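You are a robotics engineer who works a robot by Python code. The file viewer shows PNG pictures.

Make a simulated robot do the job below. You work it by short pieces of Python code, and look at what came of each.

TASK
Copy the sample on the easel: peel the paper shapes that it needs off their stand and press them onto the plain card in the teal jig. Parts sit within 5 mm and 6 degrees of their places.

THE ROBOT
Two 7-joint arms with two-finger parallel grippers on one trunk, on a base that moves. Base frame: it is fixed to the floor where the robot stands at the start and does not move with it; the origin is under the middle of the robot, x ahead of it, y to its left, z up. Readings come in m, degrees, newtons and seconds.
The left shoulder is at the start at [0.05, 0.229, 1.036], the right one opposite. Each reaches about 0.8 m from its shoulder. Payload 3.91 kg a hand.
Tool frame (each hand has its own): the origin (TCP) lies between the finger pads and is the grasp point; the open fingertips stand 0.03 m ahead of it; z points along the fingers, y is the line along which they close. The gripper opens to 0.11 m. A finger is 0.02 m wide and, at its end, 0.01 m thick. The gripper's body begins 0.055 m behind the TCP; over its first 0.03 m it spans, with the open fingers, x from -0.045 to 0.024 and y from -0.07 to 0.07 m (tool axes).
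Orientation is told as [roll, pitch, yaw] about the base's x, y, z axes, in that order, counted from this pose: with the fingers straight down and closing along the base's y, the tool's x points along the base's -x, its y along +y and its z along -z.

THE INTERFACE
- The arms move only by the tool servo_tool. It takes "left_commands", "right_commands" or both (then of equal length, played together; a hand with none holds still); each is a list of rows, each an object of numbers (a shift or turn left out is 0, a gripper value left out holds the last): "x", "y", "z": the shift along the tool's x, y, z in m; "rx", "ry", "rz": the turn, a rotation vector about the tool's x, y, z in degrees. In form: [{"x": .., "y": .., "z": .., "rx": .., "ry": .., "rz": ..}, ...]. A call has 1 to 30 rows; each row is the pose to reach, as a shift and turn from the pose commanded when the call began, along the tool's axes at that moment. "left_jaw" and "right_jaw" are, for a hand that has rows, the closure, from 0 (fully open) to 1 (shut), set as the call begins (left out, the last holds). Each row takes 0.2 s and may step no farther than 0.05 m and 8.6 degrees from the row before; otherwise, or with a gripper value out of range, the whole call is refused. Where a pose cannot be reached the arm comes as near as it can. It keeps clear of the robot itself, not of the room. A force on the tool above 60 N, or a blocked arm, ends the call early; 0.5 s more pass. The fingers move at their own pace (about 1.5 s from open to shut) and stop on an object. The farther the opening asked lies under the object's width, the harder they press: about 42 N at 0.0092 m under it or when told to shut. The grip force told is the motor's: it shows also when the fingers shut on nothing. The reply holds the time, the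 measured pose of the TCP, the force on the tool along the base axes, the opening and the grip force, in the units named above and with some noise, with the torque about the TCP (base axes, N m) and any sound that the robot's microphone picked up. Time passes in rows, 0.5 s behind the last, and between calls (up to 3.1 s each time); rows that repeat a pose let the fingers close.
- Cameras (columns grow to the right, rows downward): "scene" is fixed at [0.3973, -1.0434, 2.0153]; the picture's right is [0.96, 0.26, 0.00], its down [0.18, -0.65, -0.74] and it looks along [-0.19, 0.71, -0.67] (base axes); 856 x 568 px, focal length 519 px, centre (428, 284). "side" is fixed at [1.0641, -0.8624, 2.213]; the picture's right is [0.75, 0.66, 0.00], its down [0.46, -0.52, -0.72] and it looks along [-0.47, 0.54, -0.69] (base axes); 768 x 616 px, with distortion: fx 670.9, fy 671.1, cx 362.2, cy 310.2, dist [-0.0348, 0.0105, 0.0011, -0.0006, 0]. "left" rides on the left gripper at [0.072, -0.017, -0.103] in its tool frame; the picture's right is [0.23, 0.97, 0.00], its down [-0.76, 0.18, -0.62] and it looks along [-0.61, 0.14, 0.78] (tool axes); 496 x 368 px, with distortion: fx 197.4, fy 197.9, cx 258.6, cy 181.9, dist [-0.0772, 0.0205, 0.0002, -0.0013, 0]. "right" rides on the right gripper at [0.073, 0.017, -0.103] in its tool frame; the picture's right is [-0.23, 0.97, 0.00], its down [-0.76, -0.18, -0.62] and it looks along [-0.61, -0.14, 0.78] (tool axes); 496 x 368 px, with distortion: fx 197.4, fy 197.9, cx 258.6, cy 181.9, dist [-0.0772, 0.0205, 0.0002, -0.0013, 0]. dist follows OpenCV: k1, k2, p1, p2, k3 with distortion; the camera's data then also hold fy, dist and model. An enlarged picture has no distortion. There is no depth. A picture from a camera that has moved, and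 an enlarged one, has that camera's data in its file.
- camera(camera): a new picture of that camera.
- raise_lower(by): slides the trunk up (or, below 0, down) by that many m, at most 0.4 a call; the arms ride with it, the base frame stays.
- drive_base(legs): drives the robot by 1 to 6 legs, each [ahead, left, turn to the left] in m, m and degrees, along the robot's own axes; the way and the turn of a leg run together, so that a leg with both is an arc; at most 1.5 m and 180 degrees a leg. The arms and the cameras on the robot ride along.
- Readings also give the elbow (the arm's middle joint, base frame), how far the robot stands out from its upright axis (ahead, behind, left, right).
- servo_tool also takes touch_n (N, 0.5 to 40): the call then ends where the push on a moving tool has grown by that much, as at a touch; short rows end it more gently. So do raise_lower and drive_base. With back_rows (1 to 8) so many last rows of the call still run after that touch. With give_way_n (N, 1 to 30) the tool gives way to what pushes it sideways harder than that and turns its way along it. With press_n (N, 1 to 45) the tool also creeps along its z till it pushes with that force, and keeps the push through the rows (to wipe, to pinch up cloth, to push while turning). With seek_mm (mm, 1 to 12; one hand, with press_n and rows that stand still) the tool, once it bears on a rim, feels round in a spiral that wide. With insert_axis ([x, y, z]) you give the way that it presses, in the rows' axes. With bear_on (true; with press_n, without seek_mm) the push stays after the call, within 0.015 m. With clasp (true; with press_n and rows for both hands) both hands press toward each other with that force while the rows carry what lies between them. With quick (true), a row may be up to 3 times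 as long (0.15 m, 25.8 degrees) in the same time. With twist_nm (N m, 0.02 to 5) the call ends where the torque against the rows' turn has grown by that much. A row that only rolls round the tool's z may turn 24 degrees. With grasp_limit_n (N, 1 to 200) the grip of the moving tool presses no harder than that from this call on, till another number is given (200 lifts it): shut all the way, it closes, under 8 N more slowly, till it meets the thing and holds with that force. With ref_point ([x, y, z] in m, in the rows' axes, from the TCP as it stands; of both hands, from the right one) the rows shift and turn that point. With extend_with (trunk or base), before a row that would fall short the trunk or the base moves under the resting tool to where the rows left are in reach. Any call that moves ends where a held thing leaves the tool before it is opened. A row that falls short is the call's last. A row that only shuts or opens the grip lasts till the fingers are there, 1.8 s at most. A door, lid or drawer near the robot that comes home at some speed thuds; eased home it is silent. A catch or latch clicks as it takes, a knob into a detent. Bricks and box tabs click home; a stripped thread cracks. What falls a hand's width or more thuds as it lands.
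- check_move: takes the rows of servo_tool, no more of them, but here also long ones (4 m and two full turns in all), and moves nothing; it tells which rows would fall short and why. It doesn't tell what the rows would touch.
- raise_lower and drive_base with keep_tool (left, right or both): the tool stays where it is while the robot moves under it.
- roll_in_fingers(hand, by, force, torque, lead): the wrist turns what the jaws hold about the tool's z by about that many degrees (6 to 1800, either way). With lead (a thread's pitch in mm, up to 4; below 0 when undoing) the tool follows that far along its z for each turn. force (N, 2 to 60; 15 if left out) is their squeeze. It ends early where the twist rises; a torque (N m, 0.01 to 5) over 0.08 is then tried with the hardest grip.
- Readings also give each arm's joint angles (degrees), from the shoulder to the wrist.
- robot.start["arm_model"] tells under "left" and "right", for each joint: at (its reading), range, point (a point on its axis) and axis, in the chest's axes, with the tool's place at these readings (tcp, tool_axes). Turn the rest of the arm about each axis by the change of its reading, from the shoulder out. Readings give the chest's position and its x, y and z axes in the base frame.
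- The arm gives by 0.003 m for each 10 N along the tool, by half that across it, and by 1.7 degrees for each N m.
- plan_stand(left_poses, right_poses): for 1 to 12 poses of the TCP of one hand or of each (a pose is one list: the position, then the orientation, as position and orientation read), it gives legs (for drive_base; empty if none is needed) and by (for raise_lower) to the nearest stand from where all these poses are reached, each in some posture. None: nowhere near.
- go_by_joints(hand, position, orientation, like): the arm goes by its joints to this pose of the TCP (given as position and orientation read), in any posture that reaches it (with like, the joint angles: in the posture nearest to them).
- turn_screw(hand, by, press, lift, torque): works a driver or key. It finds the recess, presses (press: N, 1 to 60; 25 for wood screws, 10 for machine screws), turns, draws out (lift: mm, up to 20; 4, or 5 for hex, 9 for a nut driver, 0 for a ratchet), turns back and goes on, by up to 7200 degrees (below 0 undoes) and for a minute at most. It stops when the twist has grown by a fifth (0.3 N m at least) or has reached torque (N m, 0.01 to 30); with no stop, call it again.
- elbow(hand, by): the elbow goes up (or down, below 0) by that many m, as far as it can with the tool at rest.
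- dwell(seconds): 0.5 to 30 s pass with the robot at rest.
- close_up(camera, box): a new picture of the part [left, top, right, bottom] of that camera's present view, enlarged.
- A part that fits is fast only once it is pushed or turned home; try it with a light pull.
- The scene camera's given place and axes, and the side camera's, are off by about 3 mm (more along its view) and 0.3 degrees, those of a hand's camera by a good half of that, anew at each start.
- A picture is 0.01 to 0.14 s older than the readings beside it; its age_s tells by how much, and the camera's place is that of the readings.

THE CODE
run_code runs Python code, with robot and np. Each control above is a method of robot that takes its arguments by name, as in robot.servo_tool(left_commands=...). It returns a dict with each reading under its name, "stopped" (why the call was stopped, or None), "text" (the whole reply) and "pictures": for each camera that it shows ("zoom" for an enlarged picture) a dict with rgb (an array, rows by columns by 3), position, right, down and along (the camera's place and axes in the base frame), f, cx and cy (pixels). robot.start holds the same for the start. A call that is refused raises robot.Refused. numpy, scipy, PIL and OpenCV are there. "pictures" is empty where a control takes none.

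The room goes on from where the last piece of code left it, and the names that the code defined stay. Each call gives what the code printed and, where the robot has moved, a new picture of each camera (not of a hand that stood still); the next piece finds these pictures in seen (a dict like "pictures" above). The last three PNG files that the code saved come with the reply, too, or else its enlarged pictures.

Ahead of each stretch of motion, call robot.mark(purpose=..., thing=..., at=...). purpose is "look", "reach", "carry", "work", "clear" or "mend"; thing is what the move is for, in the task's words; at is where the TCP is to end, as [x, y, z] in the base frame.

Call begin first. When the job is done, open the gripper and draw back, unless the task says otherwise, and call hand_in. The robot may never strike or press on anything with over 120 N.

Request:
begin()

```text
The code runs in /workdir/runs/start0.
t: 0.0
left_position: [0.3934, 0.1356, 1.0919]
left_orientation: [0.0, 0.0, 0.2]
left_contact_force: [0.2, 0.7, -1.3]
left_ft_torque: [-0.01, -0.01, -0.01]
left_opening: 0.11
left_grasp_force: 0.0
left_joint angles: [113.2, 33.8, -73.5, 97.4, -64.9, 115.2, -107.8]
left_elbow: [0.2939, 0.3837, 1.1465]
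right_position: [0.4705, -0.2082, 1.0794]
right_orientation: [-0.1, -0.1, 0.0]
right_contact_force: [0.9, 0.0, 0.2]
right_ft_torque: [-0.04, 0.0, 0.01]
right_opening: 0.11
right_grasp_force: 0.1
right_joint angles: [112.2, 37.9, -79.7, 83.3, -73.9, 115.2, -129.3]
right_elbow: [0.2848, -0.4032, 1.1353]
trunk travel left (down, up): [-0.256, 0.247]
robot x, y, heading: [0.0019, -0.0016, -0.2]
stands out: [0.52, 0.295, 0.453, 0.472]
chest position: [-0.0014, 0.0, 1.0361]
chest axes: [[1.0, 0.0, 0.0], [0.0, 1.0, 0.0], [0.0, 0.0, 1.0]]
at 0 s; pictures: scene, right, left, side
```

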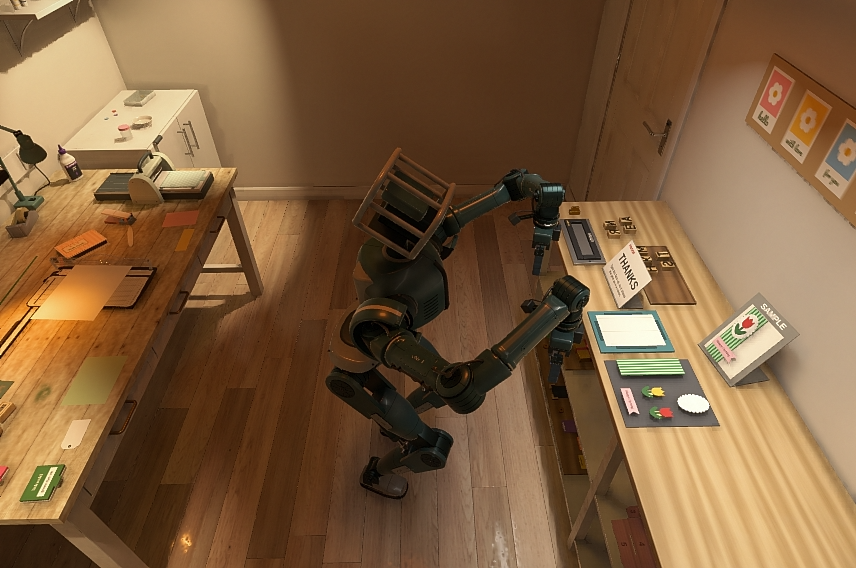

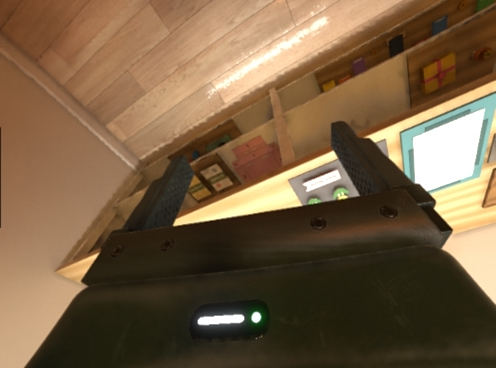

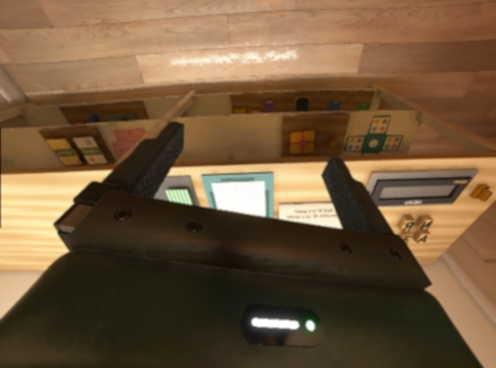

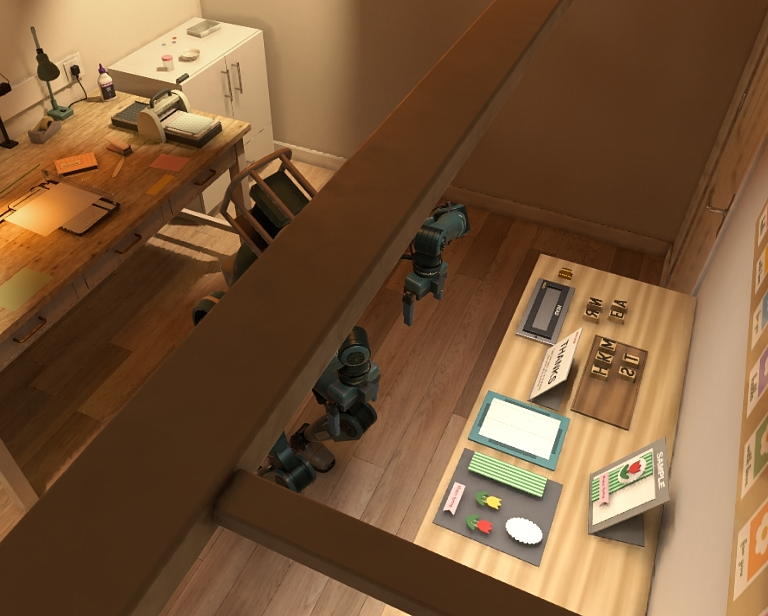

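```python
from PIL import Image
import json
print(robot.start.keys())
print(robot.start['arm_model'])
def save(p,name):
    Image.fromarray(np.asarray(p['rgb']).astype(np.uint8)).save(name)
def zoom(cam,box,name=None):
    r=robot.close_up(camera=cam,box=box)
    p=r['pictures']['zoom']
    if name: save(p,name)
    return p
z1=zoom('scene',[690,280,810,400],'z1.png')
z2=zoom('scene',[580,295,730,440],'z2.png')
z3=zoom('side',[420,380,590,575],'z3.png')
print({k:v for k,v in z1.items() if k!='rgb'}, z1['rgb'].shape)
```

```text
dict_keys(['stopped', 'text', 't', 'left_position', 'left_orientation', 'left_contact_force', 'left_ft_torque', 'left_opening', 'left_grasp_force', 'left_joint angles', 'left_elbow', 'right_position', 'right_orientation', 'right_contact_force', 'right_ft_torque', 'right_opening', 'right_grasp_force', 'right_joint angles', 'right_elbow', 'trunk travel left (down, up)', 'robot x, y, heading', 'stands out', 'chest position', 'chest axes', 'pictures', 'arm_model'])
{'left': {'at': [113.17, 33.81, -73.45, 97.38, -64.89, 115.16, -107.77], 'range': [[-66.0, 170.0], [-23.0, 147.0], [-147.0, 147.0], [2.0, 144.0], [-164.0, 164.0], [-115.0, 115.0], [-172.0, 172.0]], 'point': [[0.05, 0.1646, 0.0], [0.05, 0.229, 0.0], [0.121, 0.2807, 0.0304], [0.2944, 0.3855, 0.1108], [0.3371, 0.3118, 0.1594], [0.3936, 0.1361, 0.2462], [0.3936, 0.1361, 0.1912]], 'axis': [[0.0, -1.0, 0.0], [-0.3935, 0.0, 0.9193], [-0.7639, -0.5564, -0.3269], [0.5229, -0.2367, -0.8189], [-0.277, 0.8614, -0.4258], [0.9519, 0.3065, 0.0009], [-0.0011, 0.0004, 1.0]], 'slides': [False, False, False, False, False, False, False], 'tcp': [0.3938, 0.136, 0.0562], 'tool_axes': [[-1.0, -0.0013, -0.0011], [-0.0013, 1.0, -0.0004], [0.0011, -0.0004, -1.0]]}, 'right': {'at': [112.22, 37.93, -79.75, 83.33, -73.95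, 115.16, -129.35], 'range': [[-66.0, 170.0], [-23.0, 147.0], [-147.0, 147.0], [2.0, 144.0], [-164.0, 164.0], [-115.0, 115.0], [-172.0, 172.0]], 'point': [[0.05, -0.1646, 0.0], [0.05, -0.229, 0.0], [0.1179, -0.2862, 0.0277], [0.2862, -0.404, 0.1003], [0.3547, -0.3509, 0.1462], [0.4718, -0.2082, 0.233], [0.4718, -0.2082, 0.178]], 'axis': [[0.0, -1.0, 0.0], [0.3782, 0.0, -0.9257], [0.7302, -0.6147, 0.2983], [-0.4734, -0.1404, 0.8696], [0.5741, 0.6996, 0.4255], [-0.7729, 0.6345, -0.0004], [0.0005, 0.0, -1.0]], 'slides': [False, False, False, False, False, False, False], 'tcp': [0.4719, -0.2082, 0.043], 'tool_axes': [[-1.0, 0.0006, -0.0005], [0.0006, 1.0, 0.0], [0.0005, 0.0, -1.0]]}}
{'position': array([ 0.3973, -1.0434,  2.0153]), 'right': array([0.9647, 0.2633, 0.    ]), 'down': array([ 0.1773, -0.6496, -0.7393]), 'along': array([-0.1947,  0.7132, -0.6733]), 'f': 2455.7, 'cx': -1096.1, 'cy': 18.9, 'age_s': 0.102} (568, 856, 3)
at 0 s; pictures: z1.png, z2.png, z3.png
```

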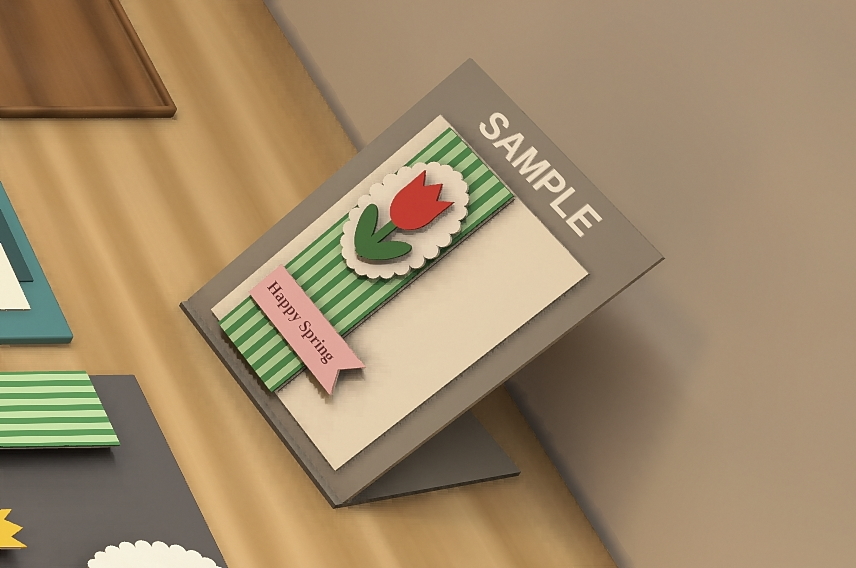

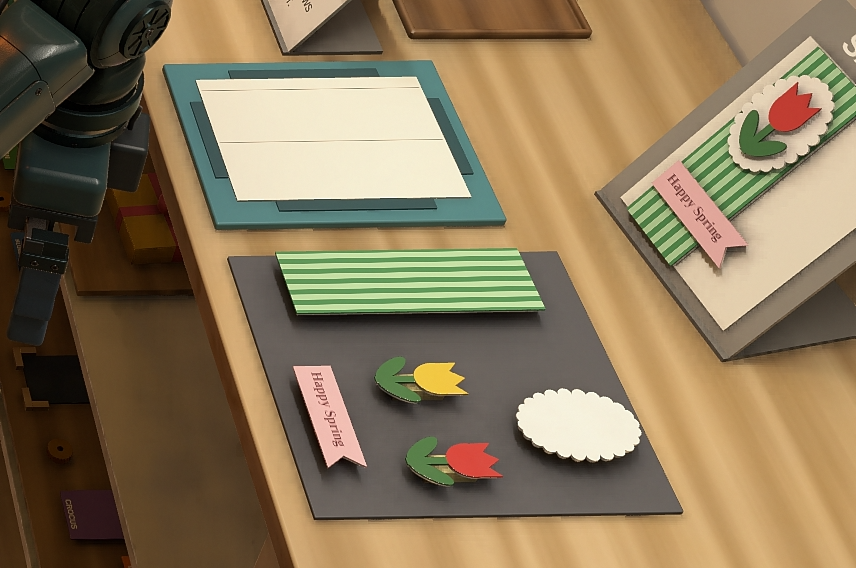

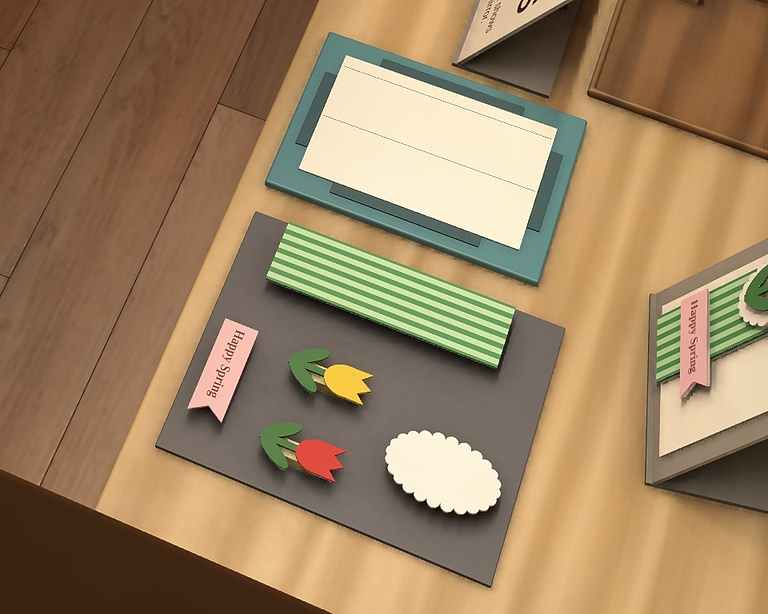

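```python
a=zoom('scene',[610,350,720,430],'z1.png')
b=zoom('side',[435,445,555,565],'z2.png')
c=zoom('side',[575,430,685,550],'z3.png')
for p in (a,b,c): print({k:v for k,v in p.items() if k!='rgb'}, p['rgb'].shape)
```

```text
{'position': array([ 0.3973, -1.0434,  2.0153]), 'right': array([0.9647, 0.2633, 0.    ]), 'down': array([ 0.1773, -0.6496, -0.7393]), 'along': array([-0.1947,  0.7132, -0.6733]), 'f': 3683.6, 'cx': -1254.7, 'cy': -468.6, 'age_s': 0.102} (568, 856, 3)
{'position': array([ 1.0641, -0.8624,  2.213 ]), 'right': array([0.7517, 0.6595, 0.    ]), 'down': array([ 0.4581, -0.522 , -0.7195]), 'along': array([-0.4745,  0.5408, -0.6945]), 'f': 3393.7, 'cx': -291.9, 'cy': -682.5, 'age_s': 0.114} (614, 768, 3)
{'position': array([ 1.0641, -0.8624,  2.213 ]), 'right': array([0.7517, 0.6595, 0.    ]), 'down': array([ 0.4581, -0.522 , -0.7195]), 'along': array([-0.4745,  0.5408, -0.6945]), 'f': 3379.2, 'cx': -976.9, 'cy': -605.3, 'age_s': 0.114} (614, 768, 3)
at 0 s; pictures: z1.png, z2.png, z3.png
```

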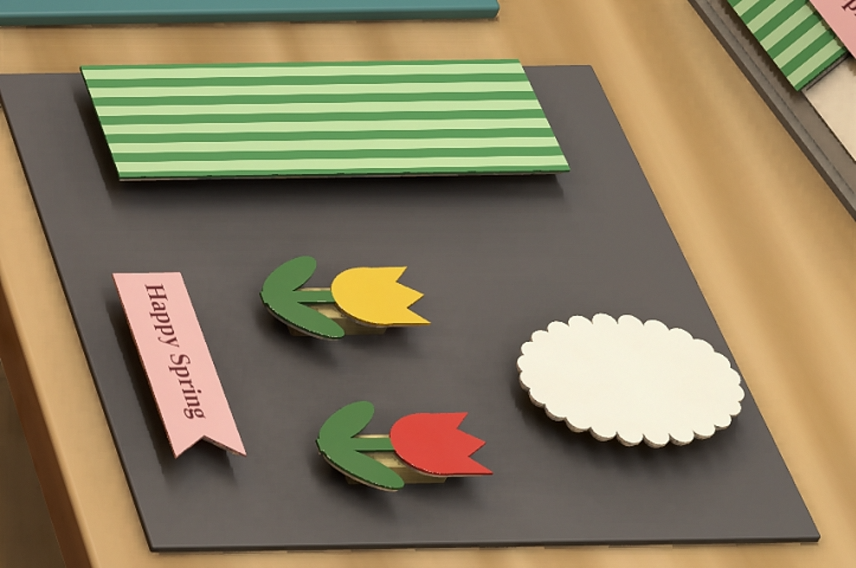

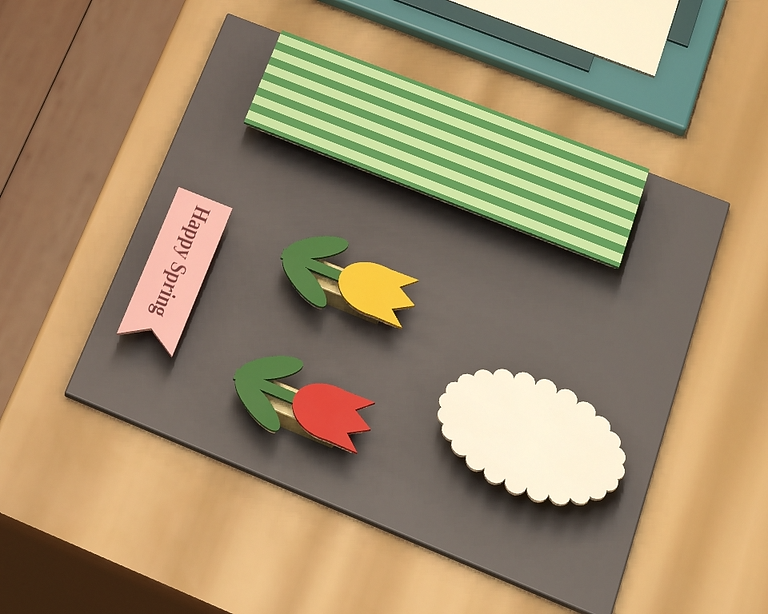

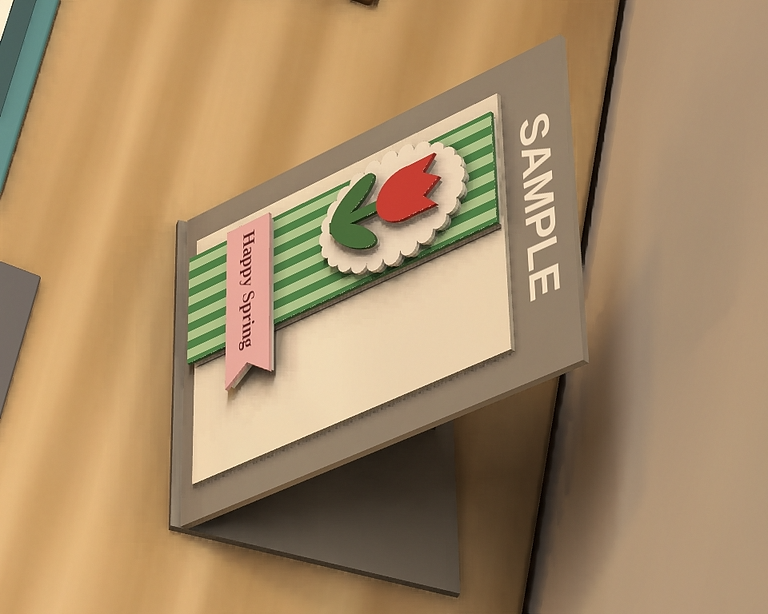

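```python
import cv2
P={}
P['st_sc']=a; P['st_si']=b; P['sa_si']=c
P['jig_sc']=zoom('scene',[580,295,690,370],'z1.png')
P['jig_si']=zoom('side',[462,380,582,476],'z2.png')
P['sa_sc']=zoom('scene',[690,290,805,388],'z3.png')
def ray(p,uv):
    d=np.array(p['along'])+(uv[0]-p['cx'])/p['f']*np.array(p['right'])+(uv[1]-p['cy'])/p['f']*np.array(p['down'])
    return np.array(p['position']),d/np.linalg.norm(d)
def tri(*obs):
    A=np.zeros((3,3));B=np.zeros(3);rs=[]
    for p,uv in obs:
        o,d=ray(p,uv);M=np.eye(3)-np.outer(d,d);A+=M;B+=M@o;rs.append((o,M))
    X=np.linalg.solve(A,B)
    return X,[round(float(np.linalg.norm(M@(X-o)))*1000,1) for o,M in rs]
np.set_printoptions(precision=4,suppress=True,linewidth=160)
for n,u,v in [('strip1',(81,67),(281,32)),('strip2',(520,59),(649,170)),('strip3',(569,170),(622,265)),('strip4',(119,178),(245,122)),
 ('ban1',(113,273),(179,187)),('ban2',(181,272),(232,208)),('ban3',(246,455),(173,356)),('ban4',(175,457),(118,333)),('ban5',(202,436),(152,329)),
 ('t1',(467,412),(375,403)),('t2',(486,442),(371,429)),('t3',(493,473),(356,452)),
 ('base2',(592,66),(729,203)),('base4',(151,548),(66,394))]:
    print(n,*tri((a,u),(b,v)))
```

```text
strip1 [0.6636 0.0021 0.8687] [2.6, 2.6]
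strip2 [0.8313 0.0488 0.8721] [3.0, 3.0]
strip3 [0.8466 0.0001 0.8682] [2.2, 2.2]
strip4 [ 0.6785 -0.0484  0.8664] [2.2, 2.2]
ban1 [ 0.6759 -0.0968  0.8678] [2.3, 2.3]
ban2 [ 0.7004 -0.0906  0.869 ] [2.3, 2.3]
ban3 [ 0.7225 -0.1663  0.8667] [2.2, 2.2]
ban4 [ 0.6979 -0.1729  0.8656] [1.9, 1.9]
ban5 [ 0.7077 -0.161   0.8653] [2.2, 2.2]
t1 [ 0.8007 -0.1275  0.8682] [2.6, 2.6]
t2 [ 0.8063 -0.1392  0.8686] [2.3, 2.3]
t3 [ 0.8075 -0.1528  0.8693] [2.2, 2.2]
base2 [0.8648 0.0677 0.8567] [2.7, 2.7]
base4 [ 0.6935 -0.2025  0.8488] [2.3, 2.3]
at 0 s; pictures: z1.png, z2.png, z3.png
```

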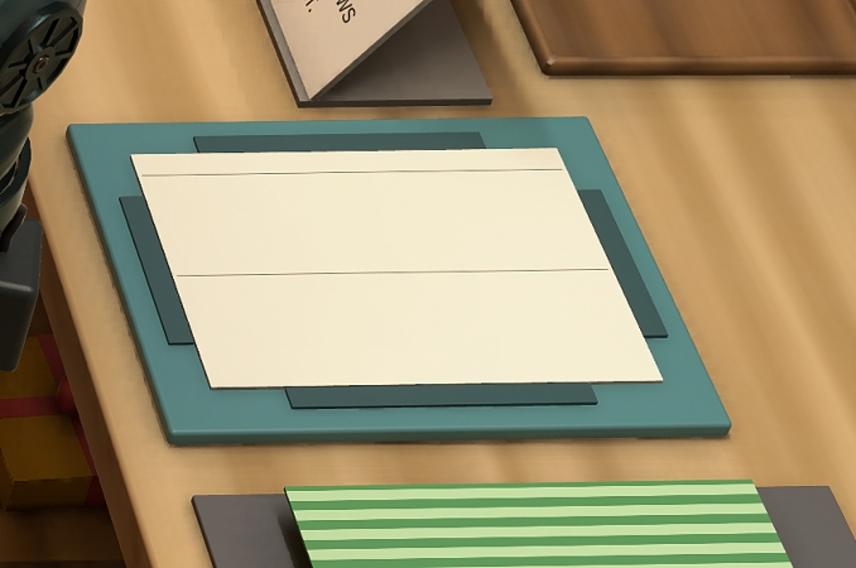

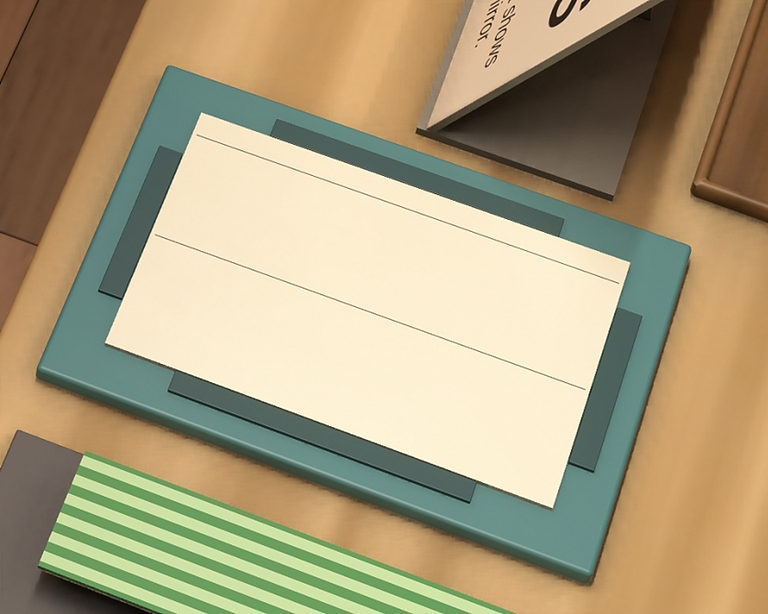

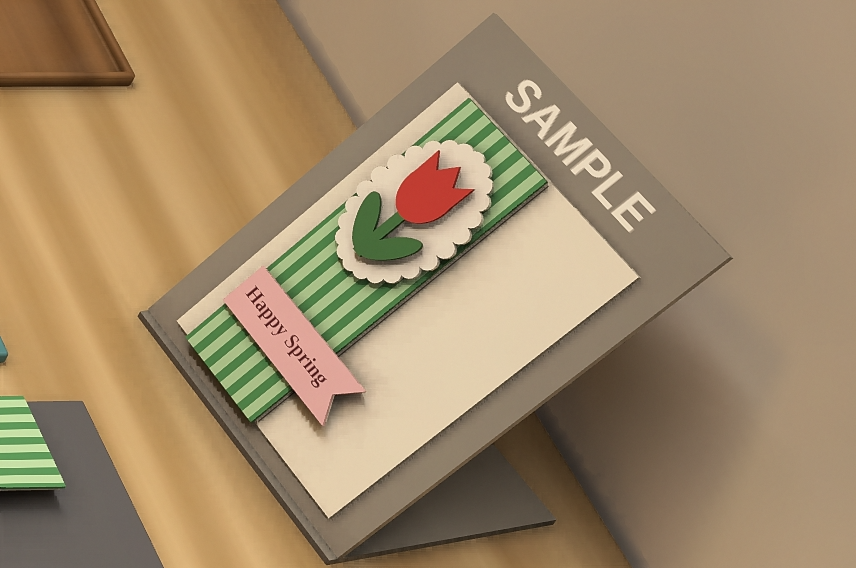

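```python
from scipy import ndimage as ndi, optimize as opt
from scipy.spatial.transform import Rotation as Rot
def edge(p,A,B,w=3.0,chan=None,lo=0.08,hi=0.92,n=60):
    im=np.asarray(p['rgb']).astype(float)
    A=np.array(A,float);B=np.array(B,float);t=(B-A)/np.linalg.norm(B-A);nn=np.array([-t[1],t[0]])
    s=np.arange(-w,w+1e-6,0.1);pts=[]
    for q in np.linspace(lo,hi,n):
        c=A+(B-A)*q; xy=c[None]+s[:,None]*nn
        pr=np.stack([ndi.map_coordinates(im[...,k],[xy[:,1],xy[:,0]],order=1) for k in range(3)],1)
        g=ndi.gaussian_filter1d(pr,7,axis=0,order=1,mode='nearest')
        g=np.linalg.norm(g,axis=1) if chan is None else np.abs(g@np.array(chan))
        pts.append((q,s[np.argmax(g)]))
    pts=np.array(pts);m=np.ones(len(pts),bool)
    for _ in range(5):
        k=np.polyfit(pts[m,0],pts[m,1],1);r=pts[:,1]-np.polyval(k,pts[:,0]);m=np.abs(r)<=max(0.3,2*np.median(np.abs(r)))
    return A+nn*k[1],B+nn*(k[0]+k[1])
def inter(l1,l2):
    h=lambda l:np.cross([*l[0],1],[*l[1],1]);x=np.cross(h(l1),h(l2));return x[:2]/x[2]
def quad(p,cs,**k):
    L=[edge(p,cs[i],cs[(i+1)%len(cs)],**k) for i in range(len(cs))]
    return np.array([inter(L[i-1],L[i]) for i in range(len(cs))])
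Q={}
Q['card']=(P['jig_sc'],quad(P['jig_sc'],[(131,155),(556,148),(663,380),(211,387)]),P['jig_si'],quad(P['jig_si'],[(201,113),(630,263),(553,507),(105,343)]))
Q['strip']=(a,quad(a,[(81,67),(520,59),(569,170),(119,177)],w=2),b,quad(b,[(281,32),(649,170),(622,265),(245,122)],w=2))
Q['ban']=(a,quad(a,[(113,273),(181,272),(246,455),(202,436),(175,457)]),b,quad(b,[(179,187),(232,208),(173,356),(152,329),(118,333)]))
for k,(p1,u,p2,v) in Q.items():
    X=[]
    for i in range(len(u)):
        x,e=tri((p1,u[i]),(p2,v[i]));X.append(x);print(k,u[i].round(1),v[i].round(1),x,e)
    X=np.array(X);d=np.roll(X,-1,0)-X
    print(np.linalg.norm(d,axis=1),np.degrees(np.arctan2(d[:,1],d[:,0])))
P['saT_sc']=zoom('scene',[725,298,785,348],'z1.png')
P['saB_sc']=zoom('scene',[697,328,757,380],'z2.png')
P['sa2_si']=zoom('side',[585,442,665,530],'z3.png')
```

```text
card [130.  153.9] [200.7 111.9] [0.6036 0.1743 0.86  ] [2.8, 2.8]
card [556.4 147.7] [630.  262.1] [0.7714 0.221  0.8621] [3.2, 3.2]
card [663. 380.] [552.1 507.8] [0.8057 0.1019 0.8615] [3.0, 3.0]
card [210.8 386.9] [104.3 342.3] [0.6379 0.0552 0.8592] [2.5, 2.5]
[0.1742 0.124  0.1742 0.124 ] [  15.5508  -73.9354 -164.4343  106.0518]
strip [80.  65.5] [279.4  34.4] [0.6633 0.0013 0.8691] [3.6, 3.6]
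strip [518.1  58.5] [649.1 167.5] [0.8308 0.0499 0.8714] [2.6, 2.6]
strip [570.2 169.5] [620.3 263.6] [ 0.8461 -0.0015  0.8705] [2.0, 2.0]
strip [119.1 176.5] [242.9 122.9] [ 0.6782 -0.0499  0.8682] [2.8, 2.8]
[0.1744 0.0537 0.1747 0.0533] [  16.2035  -73.4206 -163.9064  106.2201]
ban [112. 273.] [178.2 186.4] [ 0.6755 -0.0968  0.8678] [2.3, 2.3]
ban [179.7 271.8] [232.1 207.8] [ 0.7001 -0.09    0.8682] [2.4, 2.4]
ban [246.4 455.3] [171.7 356.3] [ 0.7224 -0.1672  0.8677] [2.2, 2.2]
ban [204. 435.] [150.4 327.8] [ 0.7076 -0.1626  0.8682] [2.1, 2.1]
ban [175.6 456.7] [116.2 333. ] [ 0.6977 -0.1741  0.8673] [2.1, 2.1]
[0.0256 0.0804 0.0155 0.0152 0.0804] [  15.4975  -73.9201  162.473  -130.642   106.0368]
at 0 s; pictures: z1.png, z2.png, z3.png
```

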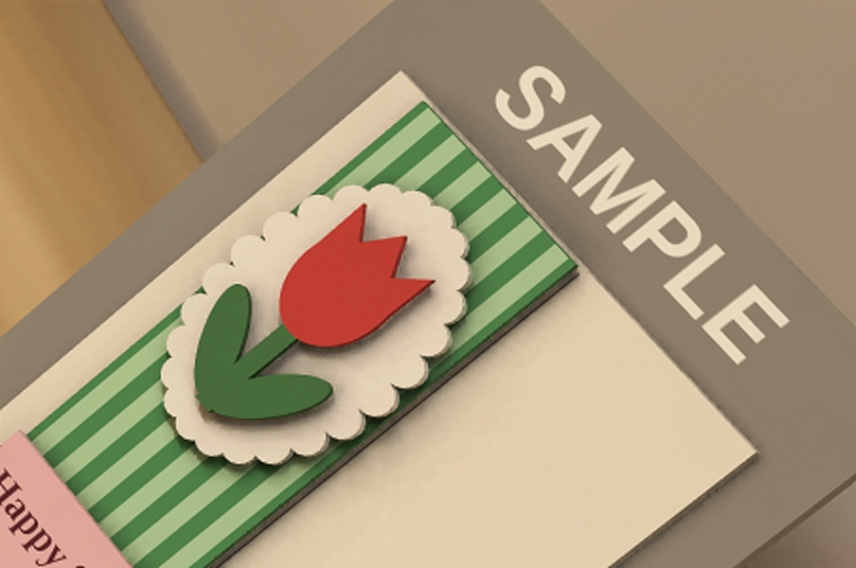

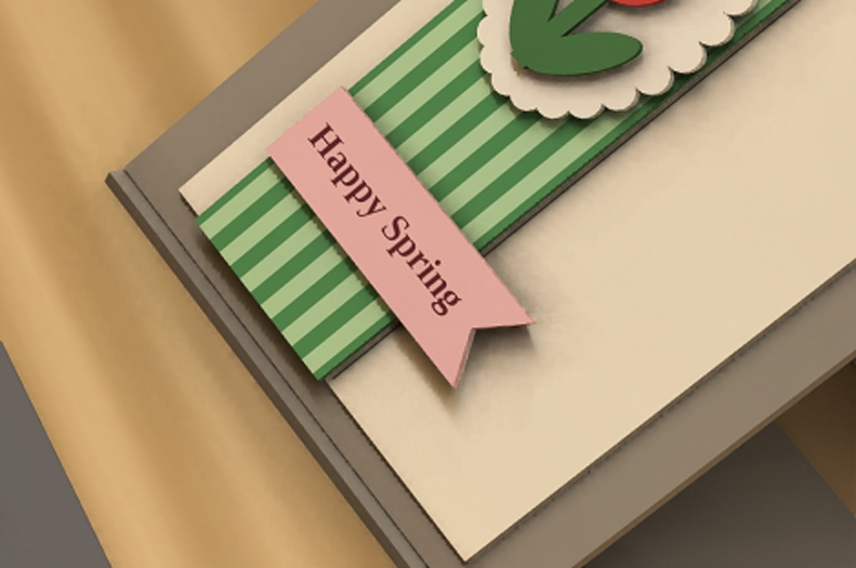

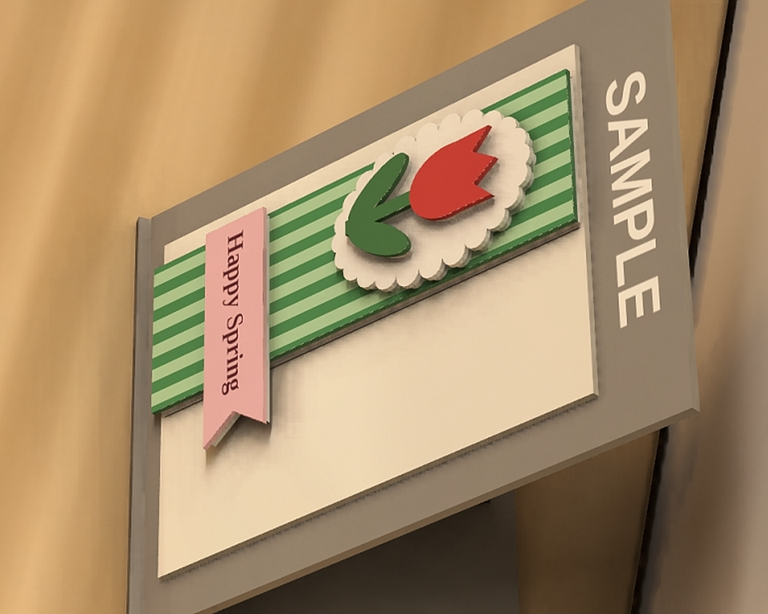

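```python
s1=P['sa_sc'];s2=P['sa2_si'];sT=P['saT_sc'];sB=P['saB_sc']
# order: BL, TL, TR, BR
u=quad(s1,[(177,321),(458,83),(639,278),(329,517)],w=2); v=quad(s2,[(165,244),(574,45),(594,393),(159,576)],w=2)
print(u,v)
S={'cBL':((sB,(179.5,189)),(s2,(165,244))),'cTL':((sT,(400,71)),(s2,(574,45))),'cTR':((sT,(757,452)),(s2,(594,393))),'cBR':((sB,(465,560)),(s2,(159,576))),
's1':((sB,(197,218)),(s2,(155,269))),'s2':((sT,(422,101)),(s2,(566,69))),'s3':((sT,(575,263)),(s2,(574,220))),'s4':((sB,(318,378)),(s2,(151,412))),
'b1':((sB,(267,149)),(s2,(206,233))),'b2':((sB,(340,87)),(s2,(263,207))),'b3':((sB,(532,321)),(s2,(265,422))),'b5':((sB,(471,328)),(s2,(234,409))),'b4':((sB,(453,386)),(s2,(203,448))),
't1':((sT,(364,204)),(s2,(488,126))),'t2':((sT,(404,236)),(s2,(495,158))),'t3':((sT,(433,280)),(s2,(492,196))),'t0':((sT,(202,405)),(s2,(346,228)))}
SX={}
for k,o in S.items():
    SX[k],e=tri(*o);print(k,SX[k],e)
def frame(BL,TL,TR,BR):
    c=(BL+TL+TR+BR)/4;ex=(TL-BL+TR-BR);ex/=np.linalg.norm(ex);ey=(BL-BR+TL-TR);ey-=ex*(ex@ey);ey/=np.linalg.norm(ey)
    return c,np.stack([ex,ey,np.cross(ex,ey)],1)
c0,R0=frame(*[SX[k] for k in('cBL','cTL','cTR','cBR')]);print(c0,R0)
for k in SX: print(k,(R0.T@(SX[k]-c0)*1000).round(1))
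P['gr_sc']=zoom('scene',[520,310,600,395],'z1.png')
P['gl_sc']=zoom('scene',[505,200,585,285],'z2.png')
P['gl_si']=zoom('side',[375,245,465,335],'z3.png')
```

```text
[[174.7981 321.2618]
 [455.4196  83.2064]
 [639.2138 276.0495]
 [328.3889 517.7394]] [[164.2636 245.01  ]
 [573.6871  43.4106]
 [593.0905 392.4889]
 [157.4769 577.3807]]
cBL [0.9108 0.1253 0.8669] [3.0, 3.0]
cTL [0.989  0.1646 1.0159] [3.8, 3.8]
cTR [1.0442 0.0531 1.0163] [3.3, 3.3]
cBR [0.9659 0.0146 0.8662] [2.8, 2.8]
s1 [0.913  0.1128 0.8695] [3.2, 3.2]
s2 [0.991  0.1528 1.0179] [3.6, 3.6]
s3 [1.0153 0.1035 1.0182] [3.8, 3.8]
s4 [0.9369 0.064  0.8689] [3.2, 3.2]
b1 [0.9221 0.1177 0.8946] [3.0, 3.0]
b2 [0.9336 0.1239 0.915 ] [3.2, 3.2]
b3 [0.9695 0.0534 0.9142] [3.3, 3.3]
b5 [0.9596 0.0577 0.9041] [2.8, 2.8]
b4 [0.9576 0.0462 0.8938] [3.1, 3.1]
t1 [0.9808 0.1308 1.0017] [3.6, 3.6]
t2 [0.9875 0.1205 1.0029] [3.6, 3.6]
t3 [0.9924 0.1086 1.0011] [3.6, 3.6]
t0 [0.9603 0.107  0.9507] [3.1, 3.1]
[0.9775 0.0894 0.9413] [[ 0.4513 -0.4455 -0.7732]
 [ 0.2248  0.8953 -0.3846]
 [ 0.8636 -0.0003  0.5043]]
cBL [-86.3  61.8   0.2]
cTL [86.5 62.2 -0.2]
cTR [ 86.7 -62.2   0.2]
cBR [-86.9 -61.8  -0.2]
s1 [-85.9  49.7   4.6]
s2 [86.5 50.7  3.8]
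s3 [86.6 -4.3  4.1]
s4 [-86.5  -4.6   4.6]
b1 [-59.   50.    8.4]
b2 [-34.8  50.5   7.4]
b3 [-35.1 -28.7   6.3]
b5 [-47.3 -20.4   7.3]
b4 [-59.7 -29.8   8. ]
t1 [63.  35.5 12. ]
t2 [64.7 23.3 11.4]
t3 [62.7 10.5 11.2]
t0 [ 4.3 23.4 11.3]
at 0 s; pictures: z1.png, z2.png, z3.png
```

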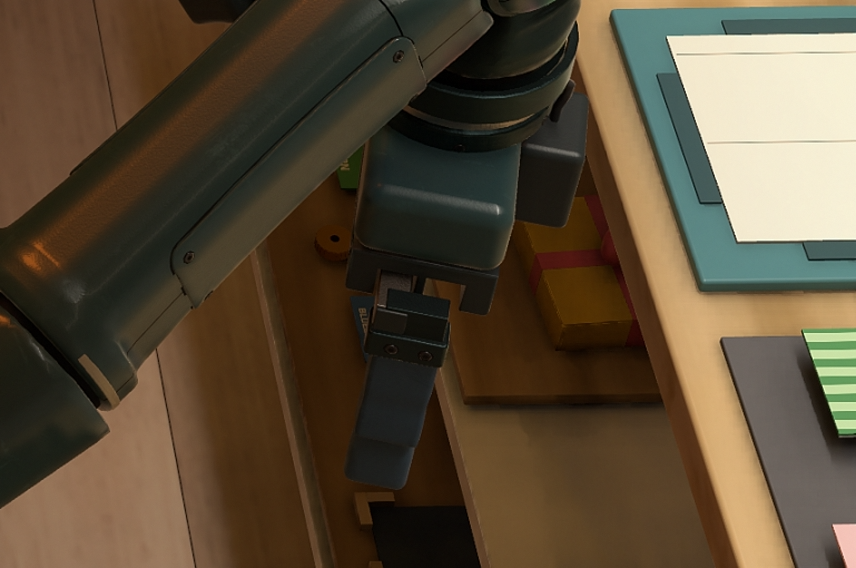

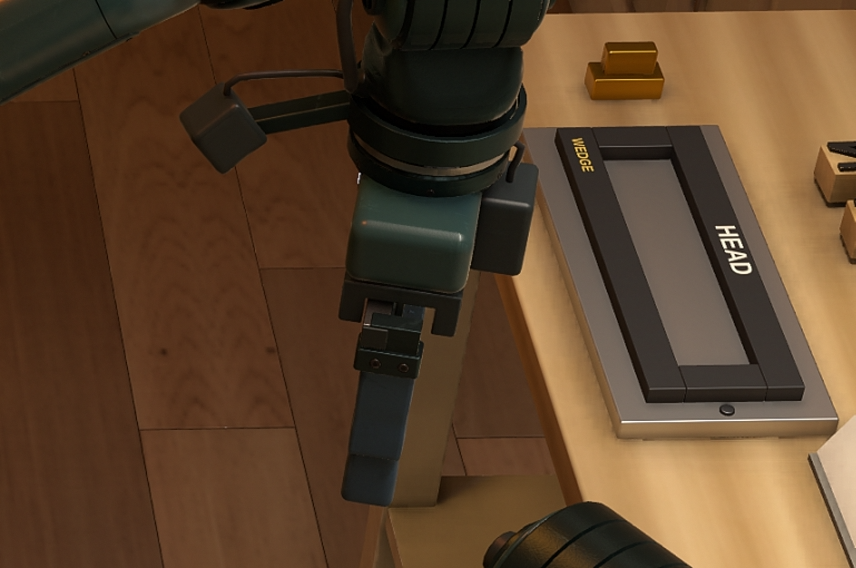

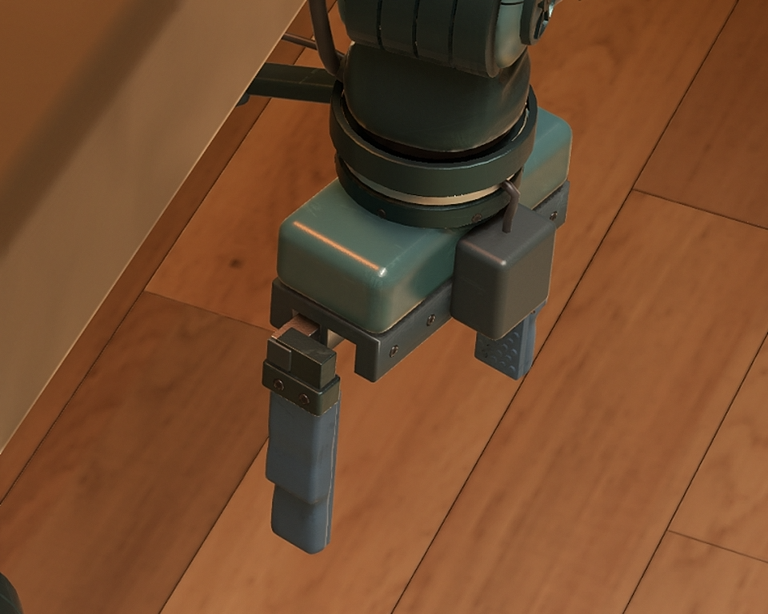

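```python
P['jig_r0']=zoom('right',[385,95,496,205],'z1.png')
P['jig_l0']=zoom('left',[150,160,290,230],'z2.png')
P['ban_r0']=zoom('right',[280,110,390,215],'z3.png')
for k in('jig_r0','jig_l0','ban_r0'): print({k:v for k,v in P[k].items() if k!='rgb'}, P[k]['rgb'].shape)
```

```text
{'position': array([ 0.399 , -0.1913,  1.183 ]), 'right': array([0.2289, 0.9734, 0.0006]), 'down': array([ 0.7602, -0.1792,  0.6245]), 'along': array([ 0.608 , -0.1426, -0.781 ]), 'f': 612.7, 'cx': -354.8, 'cy': 291.5, 'age_s': 0.098} (369, 496, 3)
{'position': array([0.3217, 0.1202, 1.1947]), 'right': array([-0.2284,  0.9735, -0.001 ]), 'down': array([0.7603, 0.179 , 0.6244]), 'along': array([ 0.6081,  0.1418, -0.7811]), 'f': 685.2, 'cx': 386.1, 'cy': 137.7, 'age_s': 0.091} (369, 496, 3)
{'position': array([ 0.399 , -0.1913,  1.183 ]), 'right': array([0.2289, 0.9734, 0.0006]), 'down': array([ 0.7602, -0.1792,  0.6245]), 'along': array([ 0.608 , -0.1426, -0.781 ]), 'f': 667.0, 'cx': -20.5, 'cy': 253.1, 'age_s': 0.098} (369, 496, 3)
at 0 s; pictures: z1.png, z2.png, z3.png
```

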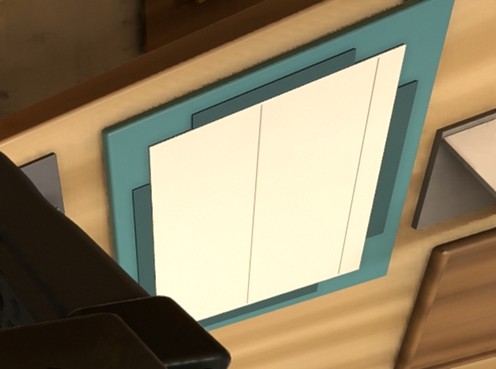

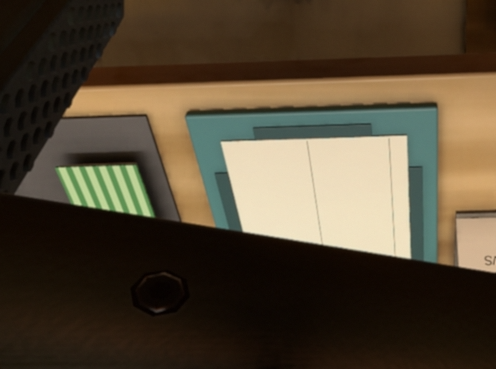

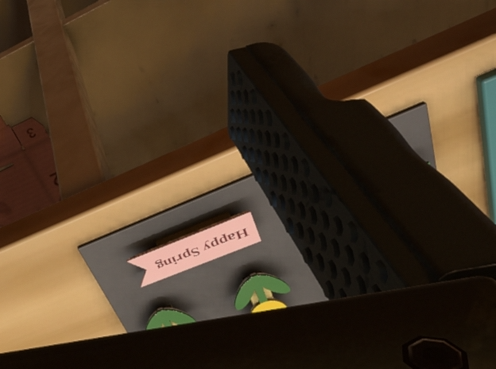

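```python
def camR(p): 
    M=np.stack([p['right'],p['down'],p['along']],1);U,_,V=np.linalg.svd(M);return U@V
def proj(p,X,d=np.zeros(6)):
    R=camR(p);o=np.array(p['position'])+R@d[:3];R=R@Rot.from_rotvec(d[3:]).as_matrix()
    q=(np.asarray(X)-o)@R
    return np.stack([p['cx']+p['f']*q[...,0]/q[...,2],p['cy']+p['f']*q[...,1]/q[...,2]],-1)
def fix(p,d):
    R=camR(p);o=np.array(p['position'])+R@d[:3];R=R@Rot.from_rotvec(d[3:]).as_matrix()
    q=dict(p);q.update(position=o,right=R[:,0],down=R[:,1],along=R[:,2]);return q
OBS=[]
for k,names in (('card',['BL','TL','TR','BR']),('strip',['S1','S2','S3','S4']),('ban',['B1','B2','B3','B5','B4'])):
    p1,u,p2,v=Q[k]
    if k=='strip': v=np.array([(280.3,31.3),(648.5,169.3),(621,264.5),(244,121.5)])
    for i,n in enumerate(names): OBS+= [('scene',p1,n,u[i]),('side',p2,n,v[i])]
for k,(o1,o2) in S.items(): OBS+=[('scene',o1[0],k,o1[1]),('side',o2[0],k,o2[1])]
r0=P['jig_r0'];l0=P['jig_l0'];rb=P['ban_r0']
OBS+=[('right',r0,'BL',(405.5,43.5)),('right',r0,'BR',(148.5,146.5)),('right',r0,'TL',(358.5,270)),
('left',l0,'BL',(407,135)),('left',l0,'BR',(220,141)),('left',l0,'S1',(134,164)),('left',l0,'S4',(55,166)),
('right',rb,'B1',(251,211)),('right',rb,'B2',(261,240.5)),('right',rb,'B3',(139,287)),('right',rb,'B4',(127,260.5)),('right',rb,'B5',(146,270))]
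names=sorted({o[2] for o in OBS});cams=['scene','side','right','left']
X0=np.array([tri(*[(o[1],o[3]) for o in OBS if o[2]==n])[0] for n in names])
def res(x):
    D=x[:24].reshape(4,6);X=dict(zip(names,x[24:].reshape(-1,3)));r=[]
    for c,p,n,uv in OBS: r+=list((proj(p,X[n],D[cams.index(c)])-uv)/(1.0 if p['f']<4000 else 1.8))
    for i in range(4):
        s=1 if i<2 else .6
        r+=list(D[i,:3]/(np.array([.003,.003,.005])*s))+list(D[i,3:]/(np.radians(.3)*s))
    for g in (['BL','TL','TR','BR'],['S1','S2','S3','S4','B1','B2','B3','B4','B5'],['cBL','cBR'],['cTL','cTR']):
        z=np.array([X[n][2] for n in g]);r+=list((z-z.mean())/.0002)
    return np.array(r)
sol=opt.least_squares(res,np.r_[np.zeros(24),X0.ravel()],x_scale=1e-3)
D=dict(zip(cams,sol.x[:24].reshape(4,6)));X=dict(zip(names,sol.x[24:].reshape(-1,3)))
print(sol.cost)
for c in cams: print(c,D[c][:3]*1000,np.degrees(D[c][3:]))
for n in names: print(n,X[n])
print(np.linalg.norm(X['TL']-X['BL']),np.linalg.norm(X['BR']-X['BL']))
c0,R0=frame(*[X[k] for k in('cBL','cTL','cTR','cBR')])
for k in SX: print(k,(R0.T@(X[k]-c0)*1000).round(1))
P['th_sc']=zoom('scene',[570,220,690,320],'z1.png')
P['th_si']=zoom('side',[500,310,620,420],'z2.png')
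P['kn_sc']=zoom('scene',[320,340,620,560],'z3.png')
```

```text
12.180194773752818
scene [-0.1037  0.7631  2.6612] [-0.0672 -0.2699  0.3615]
side [-0.5875 -1.8562 -3.0581] [-0.0079  0.1576 -0.0091]
right [0.6455 0.2065 0.4333] [0.0993 0.064  0.0244]
left [-0.5895 -0.3681  0.352 ] [ 0.0277 -0.048  -0.1184]
B1 [ 0.6715 -0.0801  0.8405]
B2 [ 0.6967 -0.073   0.8405]
B3 [ 0.7192 -0.1524  0.8405]
B4 [ 0.694  -0.1593  0.8405]
B5 [ 0.7043 -0.1472  0.8406]
BL [0.5985 0.1981 0.8309]
BR [0.6333 0.0755 0.8308]
S1 [0.659  0.0217 0.8406]
S2 [0.8304 0.0712 0.8405]
S3 [0.846  0.0183 0.8405]
S4 [ 0.6743 -0.0315  0.8405]
TL [0.77   0.2469 0.8309]
TR [0.8047 0.1245 0.8309]
b1 [0.9239 0.1413 0.8633]
b2 [0.9356 0.1477 0.8841]
b3 [0.9723 0.0757 0.8831]
b4 [0.9601 0.0683 0.8623]
b5 [0.9621 0.0799 0.8729]
cBL [0.9124 0.1497 0.8342]
cBR [0.9684 0.0358 0.8342]
cTL [0.9925 0.1892 0.9874]
cTR [1.0488 0.0752 0.9875]
s1 [0.9145 0.1366 0.8373]
s2 [0.9946 0.177  0.9895]
s3 [1.0193 0.1268 0.9896]
s4 [0.9389 0.0867 0.8367]
t0 [0.963  0.1301 0.9208]
t1 [0.9841 0.1544 0.9731]
t2 [0.9908 0.1439 0.9742]
t3 [0.9959 0.1318 0.9724]
0.17827392126021738 0.127427753145145
cBL [-88.7  63.5  -0.1]
cTL [88.7 63.6  0.1]
cTR [ 88.8 -63.6  -0.1]
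cBR [-88.7 -63.5   0.1]
s1 [-88.   50.8   4.9]
s2 [88.6 51.7  4.1]
s3 [88.8 -4.3  4.2]
s4 [-88.6  -4.7   4.7]
b1 [-60.3  50.9   8.9]
b2 [-35.5  51.5   7.9]
b3 [-35.8 -29.4   6.5]
b5 [-48.3 -21.1   7.6]
b4 [-61.  -30.6   8.3]
t1 [64.7 36.1 12.6]
t2 [66.4 23.7 11.9]
t3 [64.4 10.6 11.7]
t0 [ 4.6 23.6 11.9]
at 0 s; pictures: z1.png, z2.png, z3.png
```

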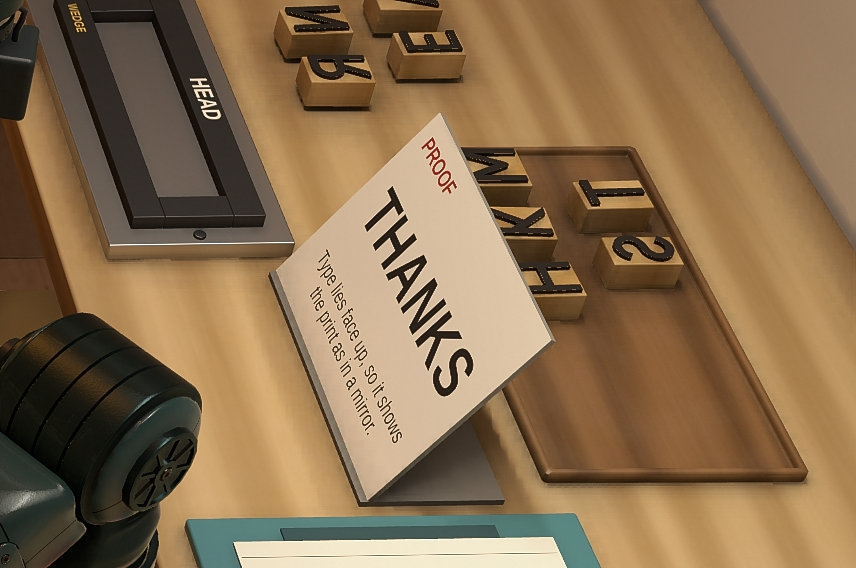

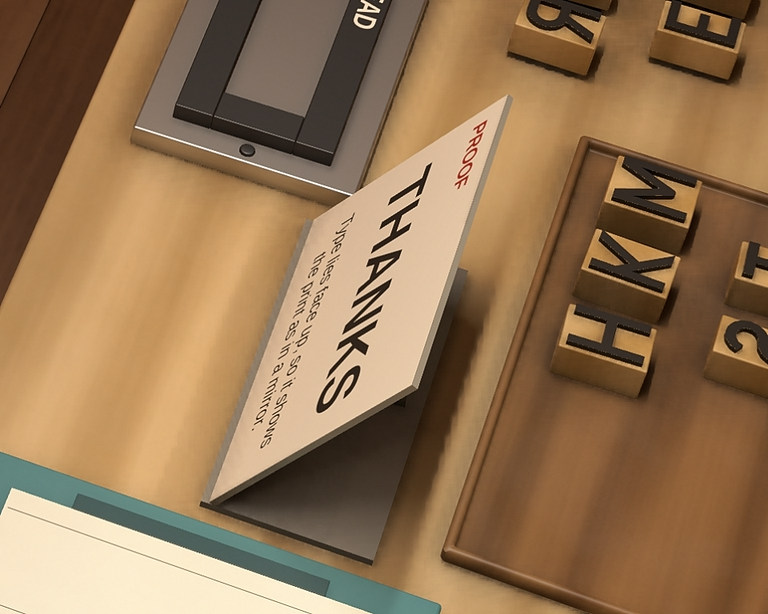

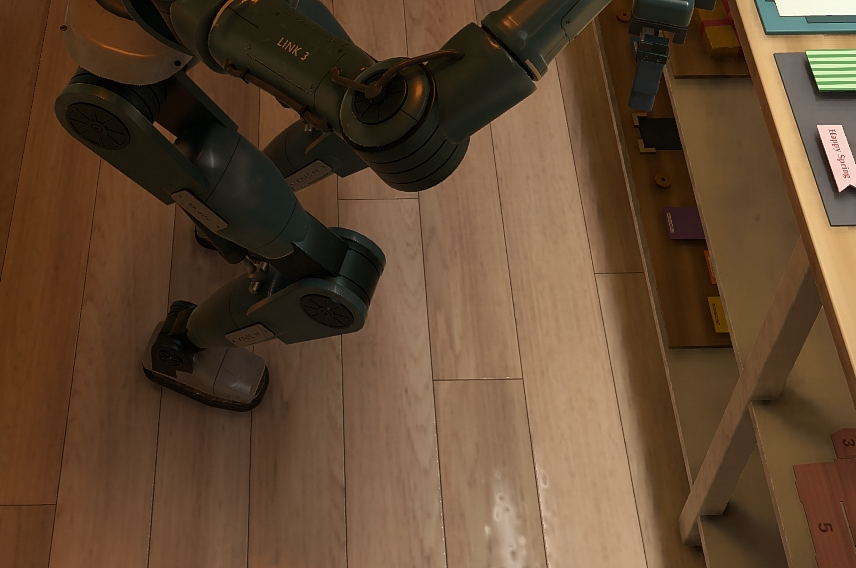

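```python
def F(p,c): return fix(p,D[c])
def onplane(p,uv,n,h):
    o,d=ray(p,uv);n=np.array(n,float);return o+d*(h-o@n)/(d@n)
def onz(p,uv,z): return onplane(p,uv,[0,0,1],z)
TH=np.radians(15.9);U=np.array([np.cos(TH),np.sin(TH),0]);V=np.array([-np.sin(TH),np.cos(TH),0]);Z=np.array([0,0,1.])
uvz=lambda x:np.array([x@U,x@V,x[2]])
for n,u,v in[('sign top R',(552,341),(413,387)),('sign top L',(440,112),(507,95)),('sign foot',(359,504),(201,504))]:
    x,e=tri((F(P['th_sc'],'scene'),u),(F(P['th_si'],'side'),v));print(n,x,uvz(x),e)
for y in(-.1,-.15,-.2,-.25): print('knee',onplane(F(P['kn_sc'],'scene'),(370,312),[0,1,0],y))
print('toe',onz(F(P['kn_sc'],'scene'),(265,400),0),'heel',onz(F(P['kn_sc'],'scene'),(145,375),0))
print('table leg foot',uvz(onz(F(P['kn_sc'],'scene'),(682,543),0)))
print('table edge',uvz(onz(F(P['kn_sc'],'scene'),(800,235),0.82)),uvz(onz(F(P['kn_sc'],'scene'),(728,10),0.82)))
def ortho(p,c,ex,ey,w,h,s=0.0002):
    # image: right = -ey, up = ex
    i,j=np.meshgrid(np.arange(int(w/s))-w/s/2,np.arange(int(h/s))-h/s/2)
    W=c+(-i*s)[...,None]*ey+(-j*s)[...,None]*ex
    m=proj(p,W).astype(np.float32)
    return cv2.remap(np.asarray(p['rgb']).astype(np.uint8),m[...,0],m[...,1],cv2.INTER_CUBIC)
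cc=0.74*U-0.32*V+0.8405*Z
o1=ortho(F(a,'scene'),cc,U,V,.14,.26,.0003);o2=ortho(F(b,'side'),cc,U,V,.14,.26,.0003)
Image.fromarray(np.hstack([o1,o2])).save('z1.png')
ims=[]
for h in(.008,.012):
    ims.append(np.hstack([ortho(F(s1,'scene'),c0+R0[:,2]*h,R0[:,0],R0[:,1],.14,.19,.00025),ortho(F(s2,'side'),c0+R0[:,2]*h,R0[:,0],R0[:,1],.14,.19,.00025)]))
Image.fromarray(ims[0]).save('z2.png');Image.fromarray(ims[1]).save('z3.png')
```

```text
sign top R [0.7399 0.2757 0.9455] [0.7871 0.0625 0.9455] [0.0, 0.0]
sign top L [0.6846 0.4664 0.948 ] [0.7862 0.261  0.948 ] [0.2, 0.2]
sign foot [0.6682 0.2562 0.8215] [0.7128 0.0633 0.8215] [0.1, 0.1]
knee [ 0.1999 -0.1     0.2638]
knee [ 0.2103 -0.15    0.3566]
knee [ 0.2208 -0.2     0.4495]
knee [ 0.2312 -0.25    0.5423]
toe [ 0.0483 -0.1423  0.    ] heel [-0.145  -0.1525  0.    ]
table leg foot [ 0.6052 -0.3684  0.    ]
table edge [ 0.5782 -0.3796  0.82  ] [ 0.5764 -0.0819  0.82  ]
at 0 s; pictures: z1.png, z2.png, z3.png
```

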